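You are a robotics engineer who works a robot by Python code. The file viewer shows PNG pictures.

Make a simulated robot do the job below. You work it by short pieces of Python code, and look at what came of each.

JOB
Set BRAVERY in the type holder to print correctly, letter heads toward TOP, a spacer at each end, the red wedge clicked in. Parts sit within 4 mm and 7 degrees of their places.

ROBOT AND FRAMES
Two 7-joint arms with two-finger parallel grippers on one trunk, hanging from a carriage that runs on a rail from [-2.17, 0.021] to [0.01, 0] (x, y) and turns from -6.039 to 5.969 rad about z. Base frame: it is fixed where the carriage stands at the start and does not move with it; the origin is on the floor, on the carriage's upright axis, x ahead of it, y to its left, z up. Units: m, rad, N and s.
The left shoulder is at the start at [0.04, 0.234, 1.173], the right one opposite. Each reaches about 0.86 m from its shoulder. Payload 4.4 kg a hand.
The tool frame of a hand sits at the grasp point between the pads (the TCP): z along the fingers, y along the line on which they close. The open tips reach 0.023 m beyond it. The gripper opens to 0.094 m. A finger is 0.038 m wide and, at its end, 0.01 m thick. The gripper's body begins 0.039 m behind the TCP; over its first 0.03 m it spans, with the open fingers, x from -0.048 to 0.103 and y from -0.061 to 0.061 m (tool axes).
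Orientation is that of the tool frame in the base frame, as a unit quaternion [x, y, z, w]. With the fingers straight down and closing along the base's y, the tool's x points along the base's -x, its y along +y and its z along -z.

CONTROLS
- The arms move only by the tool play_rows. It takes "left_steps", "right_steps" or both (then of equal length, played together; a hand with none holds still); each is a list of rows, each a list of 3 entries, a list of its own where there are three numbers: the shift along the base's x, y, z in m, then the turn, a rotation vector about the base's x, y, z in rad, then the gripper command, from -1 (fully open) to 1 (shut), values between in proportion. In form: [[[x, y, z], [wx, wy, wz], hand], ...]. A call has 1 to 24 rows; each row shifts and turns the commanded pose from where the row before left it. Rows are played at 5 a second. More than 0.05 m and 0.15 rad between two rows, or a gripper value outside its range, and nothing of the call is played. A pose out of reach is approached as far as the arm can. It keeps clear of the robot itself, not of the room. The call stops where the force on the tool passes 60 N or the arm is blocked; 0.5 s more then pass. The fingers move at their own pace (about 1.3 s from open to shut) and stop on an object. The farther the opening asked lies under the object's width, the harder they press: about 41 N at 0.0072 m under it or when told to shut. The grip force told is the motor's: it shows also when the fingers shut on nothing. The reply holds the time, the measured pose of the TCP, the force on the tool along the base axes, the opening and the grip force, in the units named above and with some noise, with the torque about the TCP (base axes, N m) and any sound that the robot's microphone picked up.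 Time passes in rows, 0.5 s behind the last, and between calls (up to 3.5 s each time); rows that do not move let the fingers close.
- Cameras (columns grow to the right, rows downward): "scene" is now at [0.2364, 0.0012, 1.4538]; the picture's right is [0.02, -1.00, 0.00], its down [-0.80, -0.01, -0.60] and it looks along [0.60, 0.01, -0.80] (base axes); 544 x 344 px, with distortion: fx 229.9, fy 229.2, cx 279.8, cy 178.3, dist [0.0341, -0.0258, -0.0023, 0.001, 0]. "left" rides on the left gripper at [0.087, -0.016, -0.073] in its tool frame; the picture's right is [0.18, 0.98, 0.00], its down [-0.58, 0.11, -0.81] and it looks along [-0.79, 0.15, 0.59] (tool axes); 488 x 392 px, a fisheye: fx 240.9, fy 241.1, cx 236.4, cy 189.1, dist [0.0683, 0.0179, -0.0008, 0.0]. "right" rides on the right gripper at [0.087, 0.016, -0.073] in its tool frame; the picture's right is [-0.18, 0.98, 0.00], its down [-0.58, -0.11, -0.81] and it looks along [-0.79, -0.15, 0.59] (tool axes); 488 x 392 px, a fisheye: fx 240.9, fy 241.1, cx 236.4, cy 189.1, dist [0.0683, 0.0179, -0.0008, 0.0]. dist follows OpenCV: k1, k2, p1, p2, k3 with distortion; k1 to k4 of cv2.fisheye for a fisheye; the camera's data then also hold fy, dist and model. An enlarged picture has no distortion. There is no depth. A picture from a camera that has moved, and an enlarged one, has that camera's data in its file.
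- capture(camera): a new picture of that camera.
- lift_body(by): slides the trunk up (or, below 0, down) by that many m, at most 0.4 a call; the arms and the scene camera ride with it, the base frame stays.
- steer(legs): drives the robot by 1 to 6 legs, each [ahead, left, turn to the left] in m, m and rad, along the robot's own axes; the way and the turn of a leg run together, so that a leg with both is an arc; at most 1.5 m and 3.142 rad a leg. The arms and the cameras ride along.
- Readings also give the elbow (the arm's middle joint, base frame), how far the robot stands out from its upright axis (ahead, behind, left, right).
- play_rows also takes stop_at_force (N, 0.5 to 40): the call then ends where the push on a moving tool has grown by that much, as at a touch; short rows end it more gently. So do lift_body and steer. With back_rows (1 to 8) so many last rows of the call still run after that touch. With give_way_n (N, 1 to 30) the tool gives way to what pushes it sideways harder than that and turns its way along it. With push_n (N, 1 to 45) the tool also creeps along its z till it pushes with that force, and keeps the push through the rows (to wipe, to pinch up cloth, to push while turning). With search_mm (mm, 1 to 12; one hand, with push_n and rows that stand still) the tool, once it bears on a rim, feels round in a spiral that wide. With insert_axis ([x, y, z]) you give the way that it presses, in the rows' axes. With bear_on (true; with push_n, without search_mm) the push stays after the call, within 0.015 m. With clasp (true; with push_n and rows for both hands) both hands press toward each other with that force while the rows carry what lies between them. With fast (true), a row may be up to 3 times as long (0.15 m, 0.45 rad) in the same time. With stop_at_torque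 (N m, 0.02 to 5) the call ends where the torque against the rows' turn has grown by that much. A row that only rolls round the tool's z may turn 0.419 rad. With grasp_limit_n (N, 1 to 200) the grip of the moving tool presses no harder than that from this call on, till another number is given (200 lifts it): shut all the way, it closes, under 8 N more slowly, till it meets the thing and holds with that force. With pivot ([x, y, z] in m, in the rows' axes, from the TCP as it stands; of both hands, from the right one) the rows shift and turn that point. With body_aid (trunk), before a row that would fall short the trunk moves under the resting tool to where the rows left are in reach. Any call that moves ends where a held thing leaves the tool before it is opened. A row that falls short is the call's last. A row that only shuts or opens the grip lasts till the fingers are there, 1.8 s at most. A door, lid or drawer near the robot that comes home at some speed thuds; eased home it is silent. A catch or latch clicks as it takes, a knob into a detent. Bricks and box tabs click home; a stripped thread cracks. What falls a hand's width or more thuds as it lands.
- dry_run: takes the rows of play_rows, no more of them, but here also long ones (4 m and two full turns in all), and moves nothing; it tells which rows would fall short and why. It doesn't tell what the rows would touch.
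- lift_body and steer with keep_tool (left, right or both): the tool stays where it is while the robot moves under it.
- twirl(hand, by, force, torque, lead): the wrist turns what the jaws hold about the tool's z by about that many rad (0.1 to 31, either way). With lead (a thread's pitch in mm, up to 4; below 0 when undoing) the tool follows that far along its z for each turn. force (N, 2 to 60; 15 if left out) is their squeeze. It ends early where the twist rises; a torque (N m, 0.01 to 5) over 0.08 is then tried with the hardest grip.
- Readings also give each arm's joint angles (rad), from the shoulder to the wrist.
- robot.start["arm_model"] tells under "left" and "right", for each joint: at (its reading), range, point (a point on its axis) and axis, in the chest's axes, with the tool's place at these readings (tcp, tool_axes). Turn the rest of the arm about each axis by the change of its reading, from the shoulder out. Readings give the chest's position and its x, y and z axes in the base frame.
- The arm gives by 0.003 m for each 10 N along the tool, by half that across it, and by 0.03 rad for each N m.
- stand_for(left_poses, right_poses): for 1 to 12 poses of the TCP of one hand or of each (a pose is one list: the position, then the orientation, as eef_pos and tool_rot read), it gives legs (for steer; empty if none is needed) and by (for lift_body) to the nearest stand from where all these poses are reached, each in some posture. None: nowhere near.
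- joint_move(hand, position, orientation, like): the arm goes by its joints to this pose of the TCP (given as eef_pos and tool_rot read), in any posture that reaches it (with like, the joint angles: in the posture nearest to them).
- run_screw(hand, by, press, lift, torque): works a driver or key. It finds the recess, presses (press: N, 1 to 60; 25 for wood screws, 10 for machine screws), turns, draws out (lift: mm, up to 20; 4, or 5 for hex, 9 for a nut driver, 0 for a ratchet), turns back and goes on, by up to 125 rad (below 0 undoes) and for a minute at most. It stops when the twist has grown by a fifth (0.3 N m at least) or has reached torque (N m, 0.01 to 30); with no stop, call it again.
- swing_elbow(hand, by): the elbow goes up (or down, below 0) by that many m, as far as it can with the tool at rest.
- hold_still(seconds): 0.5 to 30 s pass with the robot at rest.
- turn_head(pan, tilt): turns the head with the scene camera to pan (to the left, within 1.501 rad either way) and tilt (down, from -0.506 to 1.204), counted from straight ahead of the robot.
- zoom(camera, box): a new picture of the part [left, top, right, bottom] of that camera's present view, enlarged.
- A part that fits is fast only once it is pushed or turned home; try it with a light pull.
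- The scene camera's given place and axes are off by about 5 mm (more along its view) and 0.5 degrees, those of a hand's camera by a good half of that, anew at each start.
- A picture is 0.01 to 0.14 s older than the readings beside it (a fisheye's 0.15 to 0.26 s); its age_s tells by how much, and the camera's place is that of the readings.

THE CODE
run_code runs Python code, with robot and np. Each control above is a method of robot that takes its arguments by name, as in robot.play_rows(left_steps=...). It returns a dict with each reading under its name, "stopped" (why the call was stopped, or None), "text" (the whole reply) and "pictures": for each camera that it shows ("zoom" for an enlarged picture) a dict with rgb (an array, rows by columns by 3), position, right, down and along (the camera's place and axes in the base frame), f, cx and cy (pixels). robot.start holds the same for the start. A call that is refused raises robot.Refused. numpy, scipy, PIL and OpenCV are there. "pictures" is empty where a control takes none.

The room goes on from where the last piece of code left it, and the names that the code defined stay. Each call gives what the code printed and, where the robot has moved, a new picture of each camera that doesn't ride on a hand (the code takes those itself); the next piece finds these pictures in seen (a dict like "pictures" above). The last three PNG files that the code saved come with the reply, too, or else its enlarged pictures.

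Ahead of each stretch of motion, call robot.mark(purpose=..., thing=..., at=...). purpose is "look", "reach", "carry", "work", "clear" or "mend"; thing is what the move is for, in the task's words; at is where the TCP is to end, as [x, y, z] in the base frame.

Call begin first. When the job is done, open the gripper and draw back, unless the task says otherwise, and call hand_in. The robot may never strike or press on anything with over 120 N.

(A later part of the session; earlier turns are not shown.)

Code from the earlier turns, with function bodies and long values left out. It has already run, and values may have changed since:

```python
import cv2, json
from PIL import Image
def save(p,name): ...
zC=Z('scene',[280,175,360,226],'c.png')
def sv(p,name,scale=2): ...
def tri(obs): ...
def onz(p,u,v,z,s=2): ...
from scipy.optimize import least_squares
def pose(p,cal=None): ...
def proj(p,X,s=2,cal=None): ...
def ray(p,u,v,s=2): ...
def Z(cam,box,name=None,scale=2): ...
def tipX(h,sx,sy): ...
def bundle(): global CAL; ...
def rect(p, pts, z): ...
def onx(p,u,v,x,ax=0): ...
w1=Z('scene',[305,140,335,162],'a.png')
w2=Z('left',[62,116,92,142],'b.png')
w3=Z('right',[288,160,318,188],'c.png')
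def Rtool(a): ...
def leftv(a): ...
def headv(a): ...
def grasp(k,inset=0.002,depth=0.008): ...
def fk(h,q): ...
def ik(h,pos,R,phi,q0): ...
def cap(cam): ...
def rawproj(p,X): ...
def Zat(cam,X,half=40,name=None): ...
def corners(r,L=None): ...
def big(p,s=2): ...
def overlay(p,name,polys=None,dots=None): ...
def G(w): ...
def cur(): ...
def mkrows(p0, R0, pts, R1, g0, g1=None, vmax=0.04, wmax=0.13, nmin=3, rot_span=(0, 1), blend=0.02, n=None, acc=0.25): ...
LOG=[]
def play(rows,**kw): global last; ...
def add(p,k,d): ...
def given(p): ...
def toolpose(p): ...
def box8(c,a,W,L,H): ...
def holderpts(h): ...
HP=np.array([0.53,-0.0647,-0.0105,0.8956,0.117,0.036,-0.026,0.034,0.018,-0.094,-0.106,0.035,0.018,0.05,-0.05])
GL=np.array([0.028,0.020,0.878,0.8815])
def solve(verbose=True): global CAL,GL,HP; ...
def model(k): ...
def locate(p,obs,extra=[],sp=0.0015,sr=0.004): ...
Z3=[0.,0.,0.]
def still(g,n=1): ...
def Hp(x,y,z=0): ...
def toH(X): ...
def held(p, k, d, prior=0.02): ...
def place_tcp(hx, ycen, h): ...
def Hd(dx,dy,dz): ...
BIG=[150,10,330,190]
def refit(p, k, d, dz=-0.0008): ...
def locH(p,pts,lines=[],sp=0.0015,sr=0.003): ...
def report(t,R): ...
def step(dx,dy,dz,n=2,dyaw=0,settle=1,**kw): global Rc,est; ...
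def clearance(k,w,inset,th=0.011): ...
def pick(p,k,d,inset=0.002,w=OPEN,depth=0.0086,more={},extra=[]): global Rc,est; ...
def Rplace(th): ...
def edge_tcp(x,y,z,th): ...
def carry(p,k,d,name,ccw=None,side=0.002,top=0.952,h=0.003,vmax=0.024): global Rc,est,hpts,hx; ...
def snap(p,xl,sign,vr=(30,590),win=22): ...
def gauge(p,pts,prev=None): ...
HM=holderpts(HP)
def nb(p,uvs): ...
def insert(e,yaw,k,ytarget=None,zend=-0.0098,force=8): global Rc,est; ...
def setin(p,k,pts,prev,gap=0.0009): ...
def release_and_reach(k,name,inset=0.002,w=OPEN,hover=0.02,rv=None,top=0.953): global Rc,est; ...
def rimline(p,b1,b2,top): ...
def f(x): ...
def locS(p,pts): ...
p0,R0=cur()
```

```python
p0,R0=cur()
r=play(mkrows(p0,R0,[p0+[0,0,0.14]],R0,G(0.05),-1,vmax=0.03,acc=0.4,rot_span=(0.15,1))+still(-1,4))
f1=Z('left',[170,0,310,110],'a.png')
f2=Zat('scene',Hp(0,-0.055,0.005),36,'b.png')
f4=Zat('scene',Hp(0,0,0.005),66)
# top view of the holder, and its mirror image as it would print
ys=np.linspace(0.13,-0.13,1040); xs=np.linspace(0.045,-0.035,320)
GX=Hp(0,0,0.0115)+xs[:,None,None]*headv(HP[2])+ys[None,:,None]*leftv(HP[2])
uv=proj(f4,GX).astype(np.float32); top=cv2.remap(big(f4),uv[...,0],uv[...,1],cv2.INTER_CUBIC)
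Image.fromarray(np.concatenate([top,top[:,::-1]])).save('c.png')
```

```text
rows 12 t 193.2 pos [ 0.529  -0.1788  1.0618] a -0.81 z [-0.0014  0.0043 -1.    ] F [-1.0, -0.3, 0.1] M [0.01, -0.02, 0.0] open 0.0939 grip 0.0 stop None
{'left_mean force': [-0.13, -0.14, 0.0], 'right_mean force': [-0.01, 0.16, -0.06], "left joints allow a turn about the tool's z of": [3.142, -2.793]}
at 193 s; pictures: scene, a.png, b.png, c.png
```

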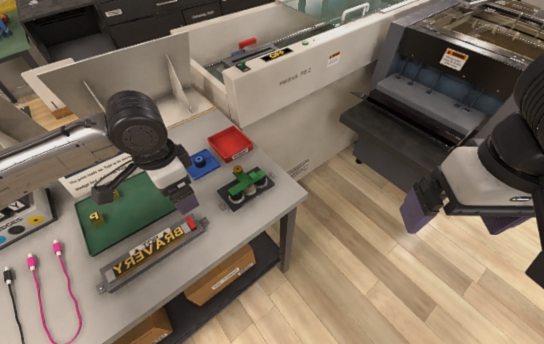

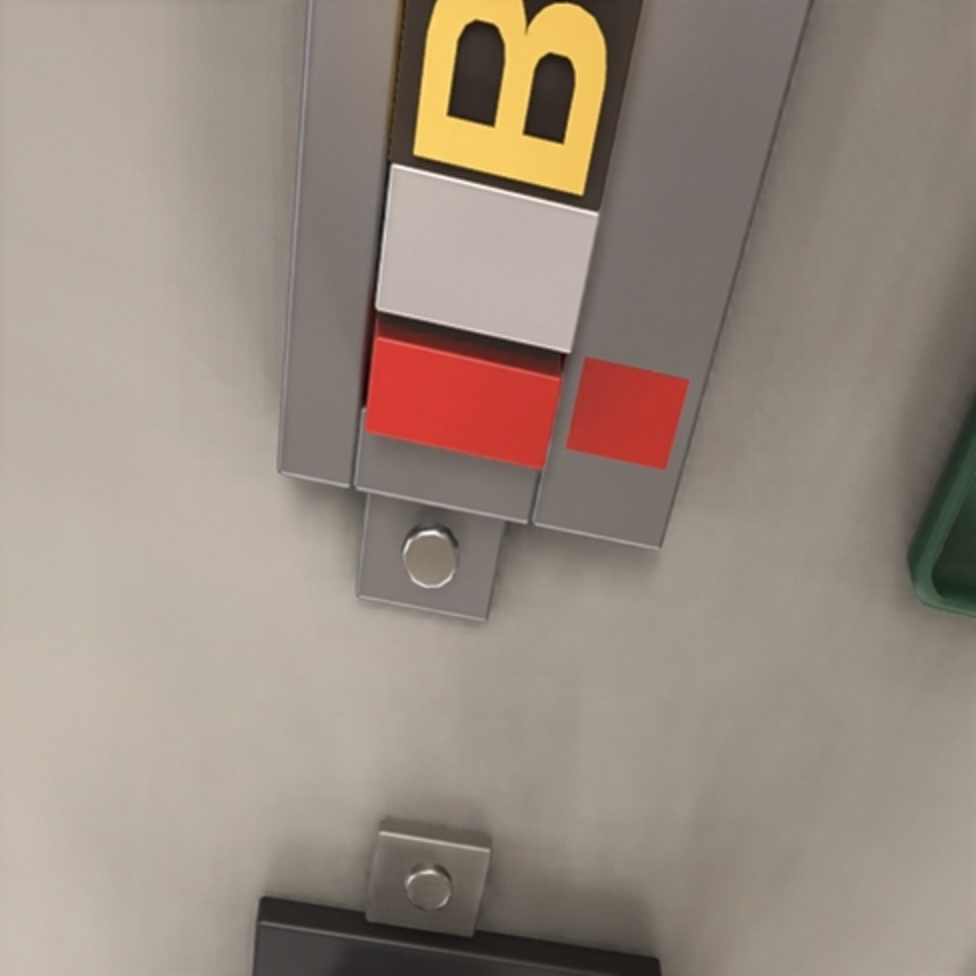

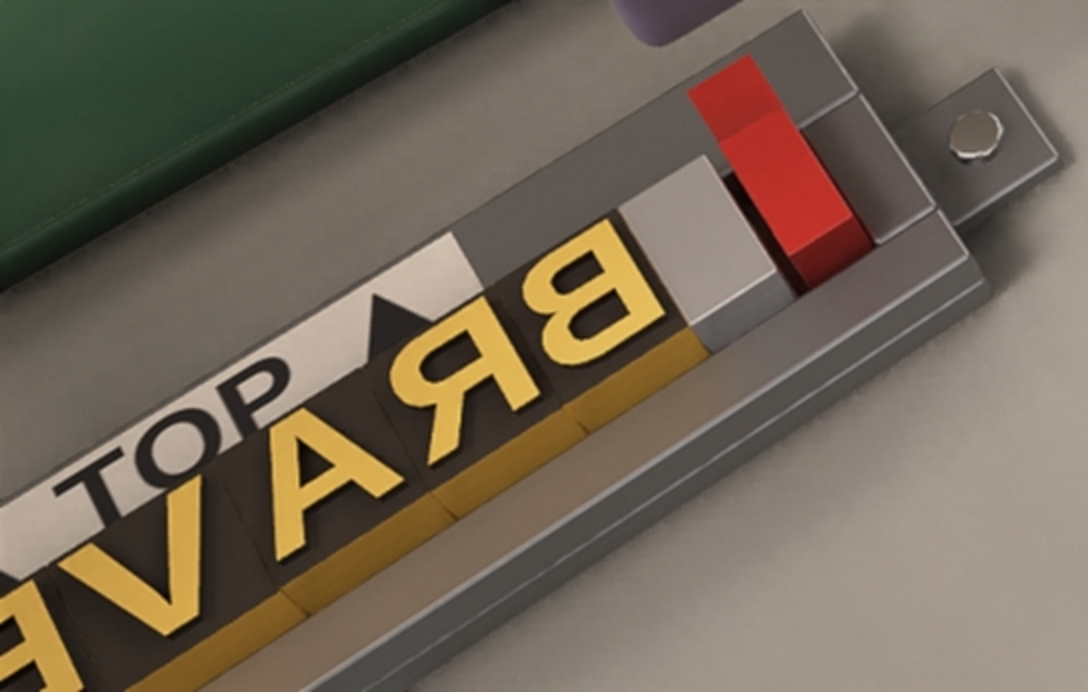

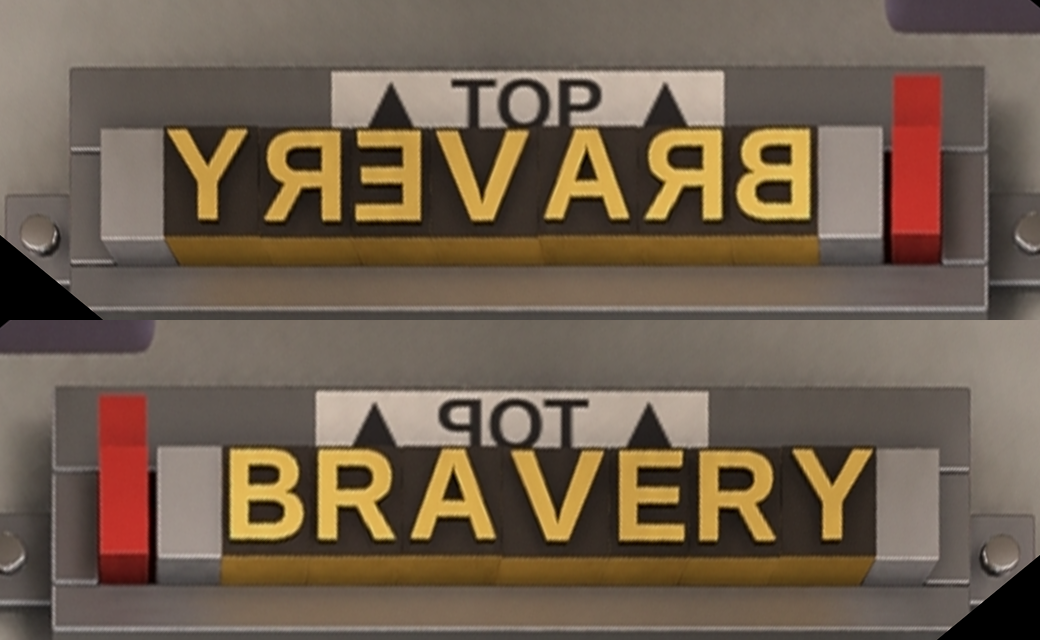

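```python
locS(f2,[(HM[0],(804,9)),(HM[3],(969,255)),(HM[4],(687,92)),(HM[5],(750,54)),(HM[9],(451,231))])
locS(f1,[(HM[0],(662,550)),(HM[3],(277,472)),(HM[4],(690,379)),(HM[5],(667,470)),(HM[6],(566,450)),(HM[7],(584,357))])
print('S2 near right',toH(tri([(f2,778,272),(f1,375,308)])[0])*1e3,'far right',toH(tri([(f2,705,154),(f1,571,354)])[0])*1e3)
print('W near left',toH(tri([(f2,787,257),(f1,378,335)])[0])*1e3,'near right',toH(tri([(f2,853,214),(f1,365,431)])[0])*1e3,'far right',toH(tri([(f2,780,106),(f1,542,470)])[0])*1e3)
GL[0]=0.0276
g1=Z('scene',[0,170,150,265]); overlay(g1,'a.png',[],np.concatenate([model('F')[:4],model('P')[:4]]))
g2=Zat('scene',Hp(0,-0.098,0.005),16,'b.png')
print([(r['clock'],r['heard']) for r in LOG if 'heard' in r])
```

```text
fix [ 0.0005  0.0002 -0.0007 -0.0005  0.0001  0.0006] 1.1885199642169937
fix [-0.0009 -0.0016 -0.0008 -0.001   0.0008 -0.003 ] 2.966653660966017
S2 near right [-13.8837 -90.4755   9.6735] far right [ 13.9312 -90.6995   9.9154]
W near left [-13.1075 -92.9885  11.0004] near right [ -13.286  -105.0163   11.1812] far right [  12.994  -104.8836   11.7218]
[(165.4, 'snap'), (169.4, 'pop'), (185.4, 'snap')]
at 193 s; pictures: a.png, b.png
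```

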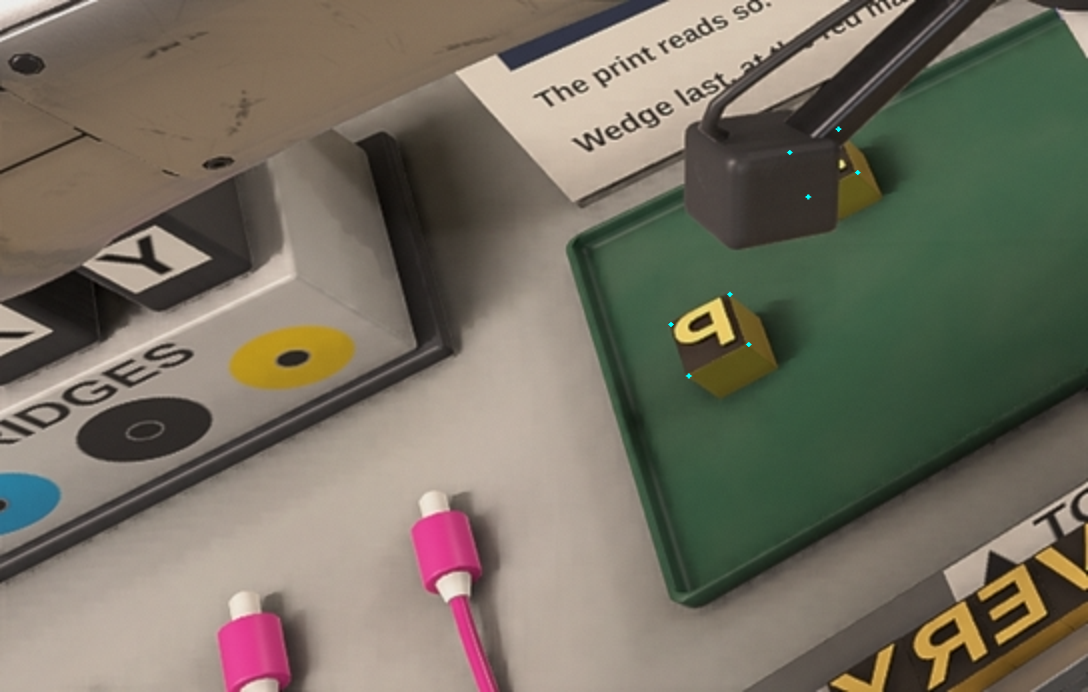

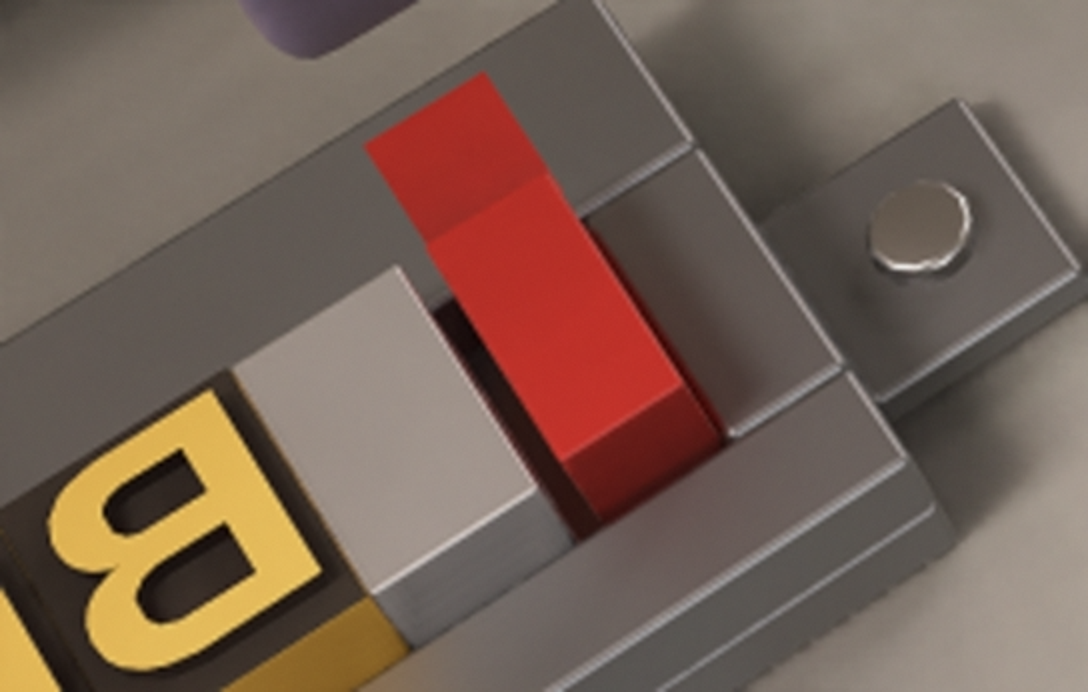

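```python
def hgt(p,tops,bots,zb):
    b=np.mean([onz(p,*uv,zb) for uv in bots],0)
    s=least_squares(lambda h:(np.mean([onz(p,*uv,zb+h[0]) for uv in tops],0)-b)[:2]*1e3,[0.02],x_scale=0.001); return round(s.x[0]*1e3,2),s.fun.round(2)
print('wedge',hgt(w1,[(420,362),(508,411)],[(412,494),(470,526)],GL[3]),hgt(w2,[(413,460),(513,516)],[(499,370),(566,409)],GL[3]),hgt(w3,[(498,477),(556,501)],[(486,385),(524,400)],GL[3]))
print('B',hgt(w1,[(105,487),(302,491)],[(87,608),(282,616)],GL[3]),hgt(w2,[(578,405),(764,435)],[(648,308),(828,338)],GL[3]),hgt(w3,[(664,405),(811,388)],[(638,307),(782,291)],GL[3]))
print('S2',hgt(zC,[(569,176),(629,146)],[(558,227),(616,196)],GL[3]))
```

```text
wedge (np.float64(20.42), array([0.04, 0.15])) (np.float64(20.5), array([0.08, 0.09])) (np.float64(20.13), array([ 0.01, -0.03]))
B (np.float64(20.47), array([-0., -0.])) (np.float64(20.42), array([-0.08, -0.1 ])) (np.float64(20.14), array([-0.  ,  0.01]))
S2 (np.float64(19.11), array([0.14, 0.41]))
at 193 s; pictures: none, as the robot has not moved
```

Request:
hand_in()

```text
Handed in.
```

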